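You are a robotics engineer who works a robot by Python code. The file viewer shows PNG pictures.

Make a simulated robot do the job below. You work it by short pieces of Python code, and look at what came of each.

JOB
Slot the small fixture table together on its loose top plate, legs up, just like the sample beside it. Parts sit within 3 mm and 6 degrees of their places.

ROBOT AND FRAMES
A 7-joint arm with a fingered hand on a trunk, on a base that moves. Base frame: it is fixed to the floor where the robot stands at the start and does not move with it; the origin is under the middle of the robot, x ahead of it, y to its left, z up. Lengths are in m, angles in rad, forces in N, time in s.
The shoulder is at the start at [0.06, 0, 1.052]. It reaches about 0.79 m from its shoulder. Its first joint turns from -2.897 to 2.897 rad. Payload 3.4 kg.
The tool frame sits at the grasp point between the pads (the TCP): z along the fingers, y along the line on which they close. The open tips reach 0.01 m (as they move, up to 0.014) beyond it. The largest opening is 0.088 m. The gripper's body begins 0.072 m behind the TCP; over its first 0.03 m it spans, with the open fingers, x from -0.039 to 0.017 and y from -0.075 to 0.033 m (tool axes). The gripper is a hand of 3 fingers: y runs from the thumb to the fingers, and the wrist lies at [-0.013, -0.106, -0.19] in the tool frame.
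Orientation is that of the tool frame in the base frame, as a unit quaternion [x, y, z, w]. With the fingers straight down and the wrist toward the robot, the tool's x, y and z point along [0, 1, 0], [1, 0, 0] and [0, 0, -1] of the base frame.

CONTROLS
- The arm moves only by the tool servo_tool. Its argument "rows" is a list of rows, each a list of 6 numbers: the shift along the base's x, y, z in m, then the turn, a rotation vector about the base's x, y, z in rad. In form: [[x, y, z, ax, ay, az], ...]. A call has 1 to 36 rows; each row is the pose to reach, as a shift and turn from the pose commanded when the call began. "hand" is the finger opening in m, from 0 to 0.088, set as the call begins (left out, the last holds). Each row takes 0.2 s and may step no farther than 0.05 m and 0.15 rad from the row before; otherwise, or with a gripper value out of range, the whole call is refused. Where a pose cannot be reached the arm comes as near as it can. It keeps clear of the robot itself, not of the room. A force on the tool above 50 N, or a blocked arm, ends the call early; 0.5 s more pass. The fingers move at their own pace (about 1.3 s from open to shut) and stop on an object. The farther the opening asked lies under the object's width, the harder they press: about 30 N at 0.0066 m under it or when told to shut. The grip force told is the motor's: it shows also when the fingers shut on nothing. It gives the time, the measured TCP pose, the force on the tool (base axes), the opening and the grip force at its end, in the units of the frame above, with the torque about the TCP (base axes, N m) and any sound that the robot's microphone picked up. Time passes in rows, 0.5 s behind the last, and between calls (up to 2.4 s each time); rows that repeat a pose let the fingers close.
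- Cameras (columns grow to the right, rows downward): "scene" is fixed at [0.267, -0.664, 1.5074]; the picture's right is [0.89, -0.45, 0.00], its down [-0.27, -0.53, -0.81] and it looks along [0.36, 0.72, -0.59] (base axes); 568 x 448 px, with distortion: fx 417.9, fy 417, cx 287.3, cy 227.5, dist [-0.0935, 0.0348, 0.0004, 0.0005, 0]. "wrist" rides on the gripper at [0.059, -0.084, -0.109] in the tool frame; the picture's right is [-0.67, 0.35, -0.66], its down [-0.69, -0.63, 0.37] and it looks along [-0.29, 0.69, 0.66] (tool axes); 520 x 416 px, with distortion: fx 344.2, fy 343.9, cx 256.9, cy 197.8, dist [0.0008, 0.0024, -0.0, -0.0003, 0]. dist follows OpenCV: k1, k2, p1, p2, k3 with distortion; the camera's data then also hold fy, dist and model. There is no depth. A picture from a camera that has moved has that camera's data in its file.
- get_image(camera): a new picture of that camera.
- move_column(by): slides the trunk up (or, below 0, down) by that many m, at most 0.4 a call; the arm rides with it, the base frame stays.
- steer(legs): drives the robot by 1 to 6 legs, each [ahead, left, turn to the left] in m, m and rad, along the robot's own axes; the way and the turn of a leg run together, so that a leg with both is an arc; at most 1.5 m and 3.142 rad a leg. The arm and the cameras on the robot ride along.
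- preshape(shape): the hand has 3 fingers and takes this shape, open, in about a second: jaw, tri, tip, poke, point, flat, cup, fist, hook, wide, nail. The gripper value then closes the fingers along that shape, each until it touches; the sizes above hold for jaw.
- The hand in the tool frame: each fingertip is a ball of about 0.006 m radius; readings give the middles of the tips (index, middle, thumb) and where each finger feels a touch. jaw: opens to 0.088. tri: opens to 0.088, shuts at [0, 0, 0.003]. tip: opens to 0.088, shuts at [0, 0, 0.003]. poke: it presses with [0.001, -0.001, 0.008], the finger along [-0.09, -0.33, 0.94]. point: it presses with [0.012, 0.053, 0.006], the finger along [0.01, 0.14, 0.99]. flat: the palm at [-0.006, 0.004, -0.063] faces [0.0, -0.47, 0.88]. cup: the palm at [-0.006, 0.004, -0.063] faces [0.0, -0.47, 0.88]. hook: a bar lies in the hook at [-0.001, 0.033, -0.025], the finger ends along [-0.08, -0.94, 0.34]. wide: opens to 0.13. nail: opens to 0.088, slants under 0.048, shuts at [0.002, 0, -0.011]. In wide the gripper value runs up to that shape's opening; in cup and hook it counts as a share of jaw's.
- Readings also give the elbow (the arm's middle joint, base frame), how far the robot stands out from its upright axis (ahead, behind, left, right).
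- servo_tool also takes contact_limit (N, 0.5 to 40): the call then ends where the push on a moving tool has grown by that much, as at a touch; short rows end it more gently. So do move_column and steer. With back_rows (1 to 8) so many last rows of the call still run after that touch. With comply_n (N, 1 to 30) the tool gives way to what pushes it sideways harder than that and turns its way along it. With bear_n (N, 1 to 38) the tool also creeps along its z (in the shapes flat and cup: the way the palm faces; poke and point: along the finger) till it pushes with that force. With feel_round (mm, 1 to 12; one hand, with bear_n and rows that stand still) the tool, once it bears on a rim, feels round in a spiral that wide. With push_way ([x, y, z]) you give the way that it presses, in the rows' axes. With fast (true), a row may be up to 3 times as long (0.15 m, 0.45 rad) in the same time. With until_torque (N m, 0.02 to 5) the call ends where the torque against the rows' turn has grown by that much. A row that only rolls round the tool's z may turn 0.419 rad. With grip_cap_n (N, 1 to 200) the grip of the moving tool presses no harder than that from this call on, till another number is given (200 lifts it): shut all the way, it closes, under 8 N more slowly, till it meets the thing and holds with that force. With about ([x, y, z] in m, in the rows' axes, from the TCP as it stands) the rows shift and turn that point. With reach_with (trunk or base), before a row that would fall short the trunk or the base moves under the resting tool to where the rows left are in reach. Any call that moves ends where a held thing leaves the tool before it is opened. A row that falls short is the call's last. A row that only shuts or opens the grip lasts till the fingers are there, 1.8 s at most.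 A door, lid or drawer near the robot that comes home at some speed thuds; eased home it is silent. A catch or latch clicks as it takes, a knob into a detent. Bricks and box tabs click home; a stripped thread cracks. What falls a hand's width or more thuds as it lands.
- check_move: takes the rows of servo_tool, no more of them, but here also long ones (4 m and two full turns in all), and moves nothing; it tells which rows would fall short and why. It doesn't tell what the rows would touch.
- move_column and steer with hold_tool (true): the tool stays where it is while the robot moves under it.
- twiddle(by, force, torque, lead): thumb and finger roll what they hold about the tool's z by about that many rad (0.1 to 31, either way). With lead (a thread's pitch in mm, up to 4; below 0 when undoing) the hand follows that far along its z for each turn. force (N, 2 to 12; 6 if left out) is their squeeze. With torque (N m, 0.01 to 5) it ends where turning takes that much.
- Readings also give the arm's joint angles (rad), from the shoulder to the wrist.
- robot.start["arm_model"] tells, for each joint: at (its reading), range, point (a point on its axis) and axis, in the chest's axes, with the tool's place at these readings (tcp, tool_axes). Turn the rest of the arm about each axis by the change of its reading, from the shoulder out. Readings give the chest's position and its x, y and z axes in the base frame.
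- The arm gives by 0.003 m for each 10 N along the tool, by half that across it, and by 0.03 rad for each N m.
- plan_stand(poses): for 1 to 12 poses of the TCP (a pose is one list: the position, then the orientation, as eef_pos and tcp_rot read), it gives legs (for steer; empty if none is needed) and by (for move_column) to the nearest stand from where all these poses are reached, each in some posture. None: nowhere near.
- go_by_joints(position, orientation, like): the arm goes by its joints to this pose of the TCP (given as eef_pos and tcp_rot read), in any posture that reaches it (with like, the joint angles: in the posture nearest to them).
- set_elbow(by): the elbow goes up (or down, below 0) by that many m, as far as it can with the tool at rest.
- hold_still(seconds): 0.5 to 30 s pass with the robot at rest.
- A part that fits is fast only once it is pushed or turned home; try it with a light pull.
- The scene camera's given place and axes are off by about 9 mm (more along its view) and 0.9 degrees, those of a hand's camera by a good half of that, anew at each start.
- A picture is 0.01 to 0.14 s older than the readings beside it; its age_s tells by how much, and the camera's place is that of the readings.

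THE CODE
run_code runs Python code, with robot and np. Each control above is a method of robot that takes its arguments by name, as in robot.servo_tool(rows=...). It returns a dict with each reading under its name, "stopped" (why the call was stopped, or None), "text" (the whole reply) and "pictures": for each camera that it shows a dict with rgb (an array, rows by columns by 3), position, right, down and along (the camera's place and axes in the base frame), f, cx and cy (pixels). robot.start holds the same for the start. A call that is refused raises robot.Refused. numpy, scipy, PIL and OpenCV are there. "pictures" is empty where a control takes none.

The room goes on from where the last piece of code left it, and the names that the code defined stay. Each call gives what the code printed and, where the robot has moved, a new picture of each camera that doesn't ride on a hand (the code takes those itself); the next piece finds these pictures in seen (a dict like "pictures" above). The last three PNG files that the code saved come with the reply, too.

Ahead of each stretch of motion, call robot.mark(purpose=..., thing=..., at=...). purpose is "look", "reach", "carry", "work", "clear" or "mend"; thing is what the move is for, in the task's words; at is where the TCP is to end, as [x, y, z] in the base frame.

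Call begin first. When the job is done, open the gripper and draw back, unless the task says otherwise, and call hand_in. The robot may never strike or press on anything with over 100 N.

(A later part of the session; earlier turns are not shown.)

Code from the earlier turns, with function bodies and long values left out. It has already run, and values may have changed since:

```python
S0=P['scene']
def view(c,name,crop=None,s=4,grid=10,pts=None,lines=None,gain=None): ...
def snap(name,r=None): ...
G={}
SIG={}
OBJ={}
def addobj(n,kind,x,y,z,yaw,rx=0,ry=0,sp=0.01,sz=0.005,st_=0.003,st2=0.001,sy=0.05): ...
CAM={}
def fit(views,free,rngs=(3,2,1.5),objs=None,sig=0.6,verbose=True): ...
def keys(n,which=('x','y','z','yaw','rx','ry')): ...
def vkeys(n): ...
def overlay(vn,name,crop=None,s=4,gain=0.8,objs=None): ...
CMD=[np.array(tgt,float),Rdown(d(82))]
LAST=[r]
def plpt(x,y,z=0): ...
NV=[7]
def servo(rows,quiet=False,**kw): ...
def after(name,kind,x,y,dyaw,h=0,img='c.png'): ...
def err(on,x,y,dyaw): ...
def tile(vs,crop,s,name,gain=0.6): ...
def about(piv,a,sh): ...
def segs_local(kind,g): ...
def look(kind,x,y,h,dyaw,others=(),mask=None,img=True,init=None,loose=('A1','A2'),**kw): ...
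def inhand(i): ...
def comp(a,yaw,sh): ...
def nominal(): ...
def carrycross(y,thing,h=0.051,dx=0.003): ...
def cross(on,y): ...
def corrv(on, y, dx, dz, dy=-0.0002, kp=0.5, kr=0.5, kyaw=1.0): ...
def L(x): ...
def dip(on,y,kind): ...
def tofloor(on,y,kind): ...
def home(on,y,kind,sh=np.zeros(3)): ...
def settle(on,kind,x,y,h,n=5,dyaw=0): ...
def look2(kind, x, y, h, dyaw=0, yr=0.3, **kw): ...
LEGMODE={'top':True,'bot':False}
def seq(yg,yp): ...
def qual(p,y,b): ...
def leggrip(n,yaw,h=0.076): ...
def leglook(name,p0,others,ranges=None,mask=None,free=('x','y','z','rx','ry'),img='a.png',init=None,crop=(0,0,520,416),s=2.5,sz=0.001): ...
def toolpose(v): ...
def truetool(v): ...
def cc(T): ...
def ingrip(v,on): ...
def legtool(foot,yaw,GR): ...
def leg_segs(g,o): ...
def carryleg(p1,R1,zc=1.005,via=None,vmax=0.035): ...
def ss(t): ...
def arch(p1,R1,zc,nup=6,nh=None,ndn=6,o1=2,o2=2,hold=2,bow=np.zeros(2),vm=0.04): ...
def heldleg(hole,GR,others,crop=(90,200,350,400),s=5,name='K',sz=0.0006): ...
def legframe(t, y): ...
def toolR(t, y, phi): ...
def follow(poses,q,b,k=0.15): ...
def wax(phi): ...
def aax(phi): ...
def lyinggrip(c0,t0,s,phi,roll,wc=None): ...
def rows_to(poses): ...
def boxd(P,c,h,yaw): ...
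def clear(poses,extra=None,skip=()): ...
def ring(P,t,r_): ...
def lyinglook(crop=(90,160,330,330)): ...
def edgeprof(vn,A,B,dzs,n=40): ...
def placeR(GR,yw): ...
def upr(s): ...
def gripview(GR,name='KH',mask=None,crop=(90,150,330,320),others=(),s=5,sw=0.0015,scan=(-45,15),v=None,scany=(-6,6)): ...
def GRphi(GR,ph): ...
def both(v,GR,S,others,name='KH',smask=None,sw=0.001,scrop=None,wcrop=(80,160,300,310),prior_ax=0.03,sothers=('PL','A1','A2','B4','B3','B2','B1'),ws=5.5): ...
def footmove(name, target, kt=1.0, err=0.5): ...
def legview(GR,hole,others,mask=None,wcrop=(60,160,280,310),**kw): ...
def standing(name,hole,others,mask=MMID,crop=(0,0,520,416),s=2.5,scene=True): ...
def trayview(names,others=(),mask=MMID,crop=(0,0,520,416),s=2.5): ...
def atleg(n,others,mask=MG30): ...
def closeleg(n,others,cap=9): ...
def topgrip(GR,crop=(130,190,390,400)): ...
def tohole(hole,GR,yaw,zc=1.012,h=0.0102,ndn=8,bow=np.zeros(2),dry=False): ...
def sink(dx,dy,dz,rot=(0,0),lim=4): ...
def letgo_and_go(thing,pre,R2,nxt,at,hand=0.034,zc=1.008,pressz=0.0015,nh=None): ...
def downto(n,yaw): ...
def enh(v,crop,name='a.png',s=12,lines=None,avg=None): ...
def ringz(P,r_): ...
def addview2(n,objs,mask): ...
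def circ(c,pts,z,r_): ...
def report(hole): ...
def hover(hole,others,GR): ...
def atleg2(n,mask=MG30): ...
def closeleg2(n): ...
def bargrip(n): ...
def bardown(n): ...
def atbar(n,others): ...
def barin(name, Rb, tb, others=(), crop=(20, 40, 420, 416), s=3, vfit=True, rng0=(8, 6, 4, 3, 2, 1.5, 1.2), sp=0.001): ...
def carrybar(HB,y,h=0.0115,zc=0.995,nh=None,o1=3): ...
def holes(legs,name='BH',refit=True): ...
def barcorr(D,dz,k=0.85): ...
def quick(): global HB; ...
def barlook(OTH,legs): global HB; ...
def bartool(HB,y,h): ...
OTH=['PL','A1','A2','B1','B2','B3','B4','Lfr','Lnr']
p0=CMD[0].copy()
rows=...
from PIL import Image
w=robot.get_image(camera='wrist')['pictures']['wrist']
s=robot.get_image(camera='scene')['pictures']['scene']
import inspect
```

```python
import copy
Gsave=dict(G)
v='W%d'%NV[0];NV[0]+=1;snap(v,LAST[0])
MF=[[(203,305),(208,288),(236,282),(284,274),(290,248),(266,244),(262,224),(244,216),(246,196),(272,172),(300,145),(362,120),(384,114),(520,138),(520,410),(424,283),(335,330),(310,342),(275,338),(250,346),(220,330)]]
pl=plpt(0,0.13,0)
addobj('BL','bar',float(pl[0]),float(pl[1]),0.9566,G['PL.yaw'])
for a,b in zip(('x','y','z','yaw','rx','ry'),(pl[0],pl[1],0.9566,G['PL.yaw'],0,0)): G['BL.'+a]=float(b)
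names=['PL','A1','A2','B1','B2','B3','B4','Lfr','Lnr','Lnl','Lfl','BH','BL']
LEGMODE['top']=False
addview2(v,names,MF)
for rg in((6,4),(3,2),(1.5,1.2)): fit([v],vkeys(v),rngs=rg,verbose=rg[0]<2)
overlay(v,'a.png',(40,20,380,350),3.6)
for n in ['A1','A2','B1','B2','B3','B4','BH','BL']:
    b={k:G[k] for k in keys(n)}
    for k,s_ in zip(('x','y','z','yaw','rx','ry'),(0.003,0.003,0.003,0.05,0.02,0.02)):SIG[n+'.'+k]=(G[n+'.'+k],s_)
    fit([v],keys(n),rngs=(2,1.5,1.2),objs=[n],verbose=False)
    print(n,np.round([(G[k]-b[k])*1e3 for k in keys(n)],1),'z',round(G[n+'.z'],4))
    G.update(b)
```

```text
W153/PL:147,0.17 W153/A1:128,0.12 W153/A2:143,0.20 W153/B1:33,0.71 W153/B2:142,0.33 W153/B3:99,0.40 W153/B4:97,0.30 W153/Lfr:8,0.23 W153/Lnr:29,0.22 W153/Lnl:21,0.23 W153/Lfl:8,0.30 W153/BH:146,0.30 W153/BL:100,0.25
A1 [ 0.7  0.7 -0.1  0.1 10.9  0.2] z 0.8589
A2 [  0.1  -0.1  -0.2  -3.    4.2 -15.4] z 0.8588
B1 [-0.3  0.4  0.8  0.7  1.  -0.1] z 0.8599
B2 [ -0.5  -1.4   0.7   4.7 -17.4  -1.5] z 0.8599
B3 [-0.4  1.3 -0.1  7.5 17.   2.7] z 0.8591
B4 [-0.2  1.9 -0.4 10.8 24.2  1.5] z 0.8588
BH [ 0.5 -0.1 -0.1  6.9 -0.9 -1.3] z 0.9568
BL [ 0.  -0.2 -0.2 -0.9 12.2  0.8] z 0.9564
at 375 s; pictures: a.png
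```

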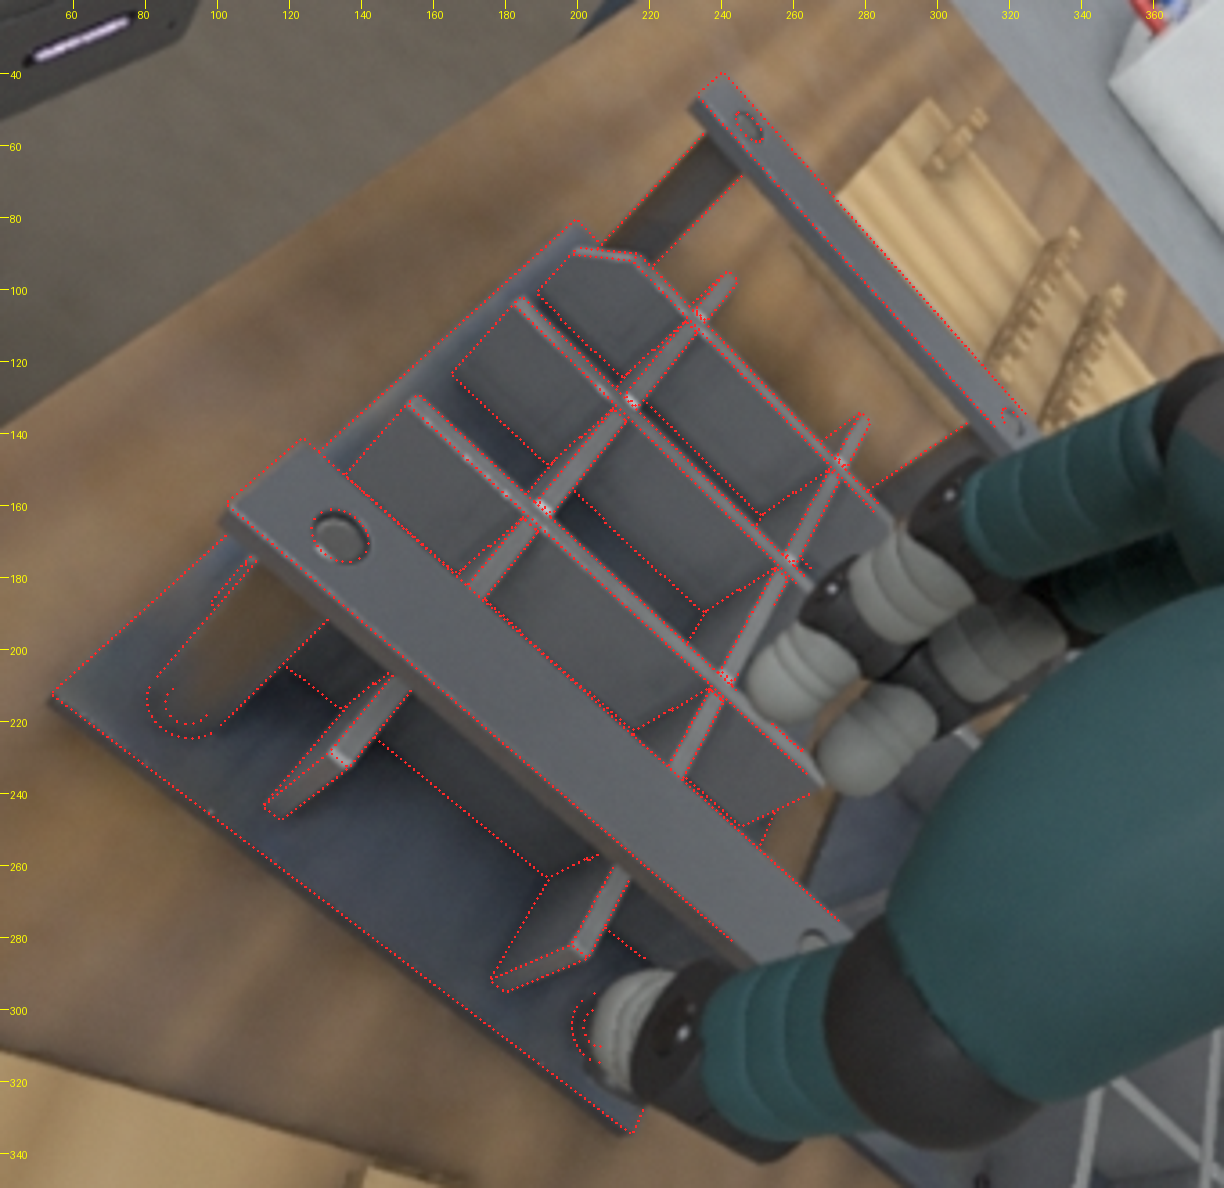

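```python
a=robot.start['pictures']['scene']['rgb'] if 'pictures' in robot.start and 'scene' in robot.start['pictures'] else S0['rgb']
b=robot.get_image(camera='scene')['pictures']['scene']['rgb']
im=np.concatenate([a[110:430,180:540],b[110:430,180:540]],1)
Image.fromarray(im).resize((1800,800),Image.LANCZOS).save('cmp.png')
g=lambda x:(255*(x/255.)**0.6).astype(np.uint8)
im=np.concatenate([g(a[155:300,205:445]),g(b[155:300,205:445])],0)
Image.fromarray(im).resize((1200,1450),Image.LANCZOS).save('cmp2.png')
```

```text
at 375 s; pictures: cmp.png, cmp2.png
```

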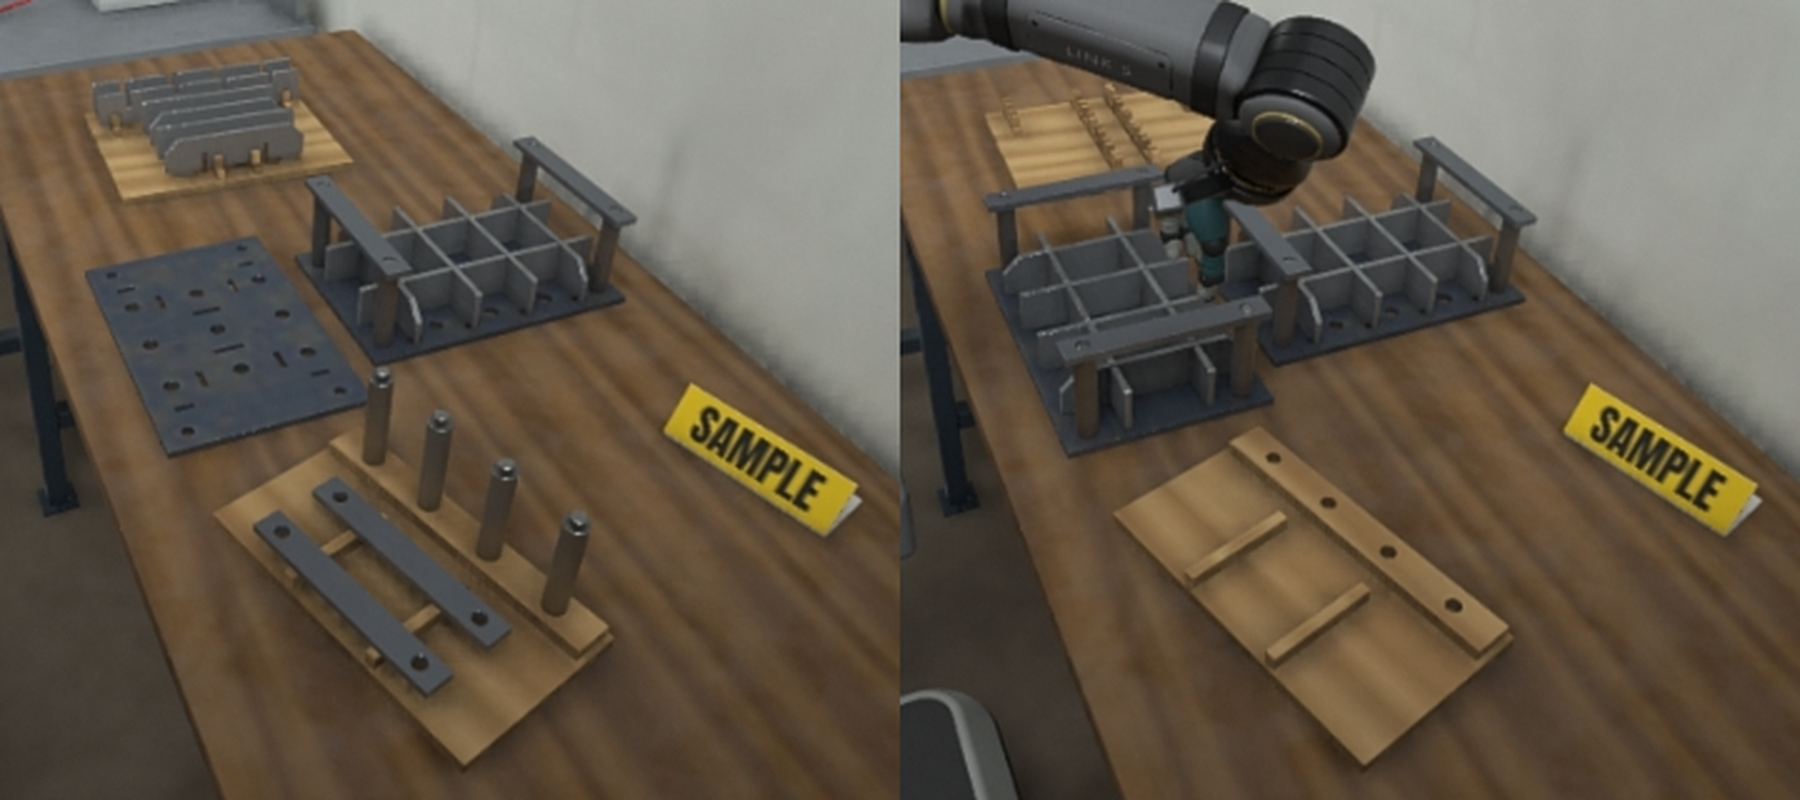

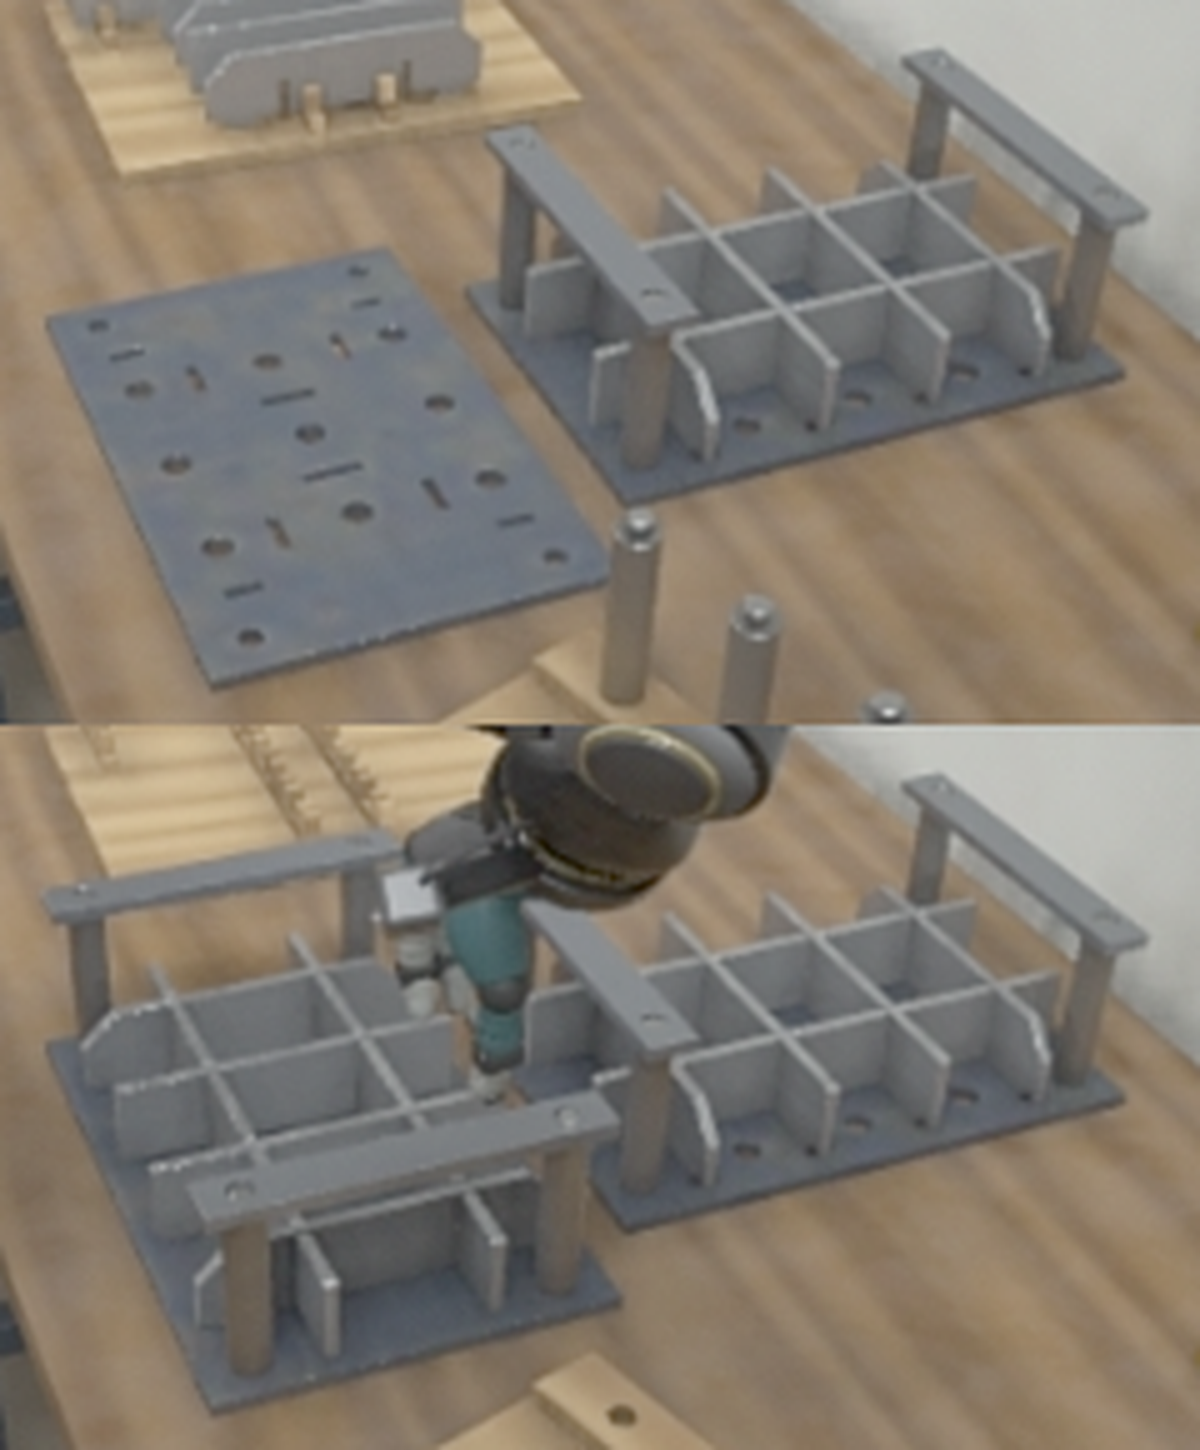

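Request:
hand_in()

```text
Handed in.
```

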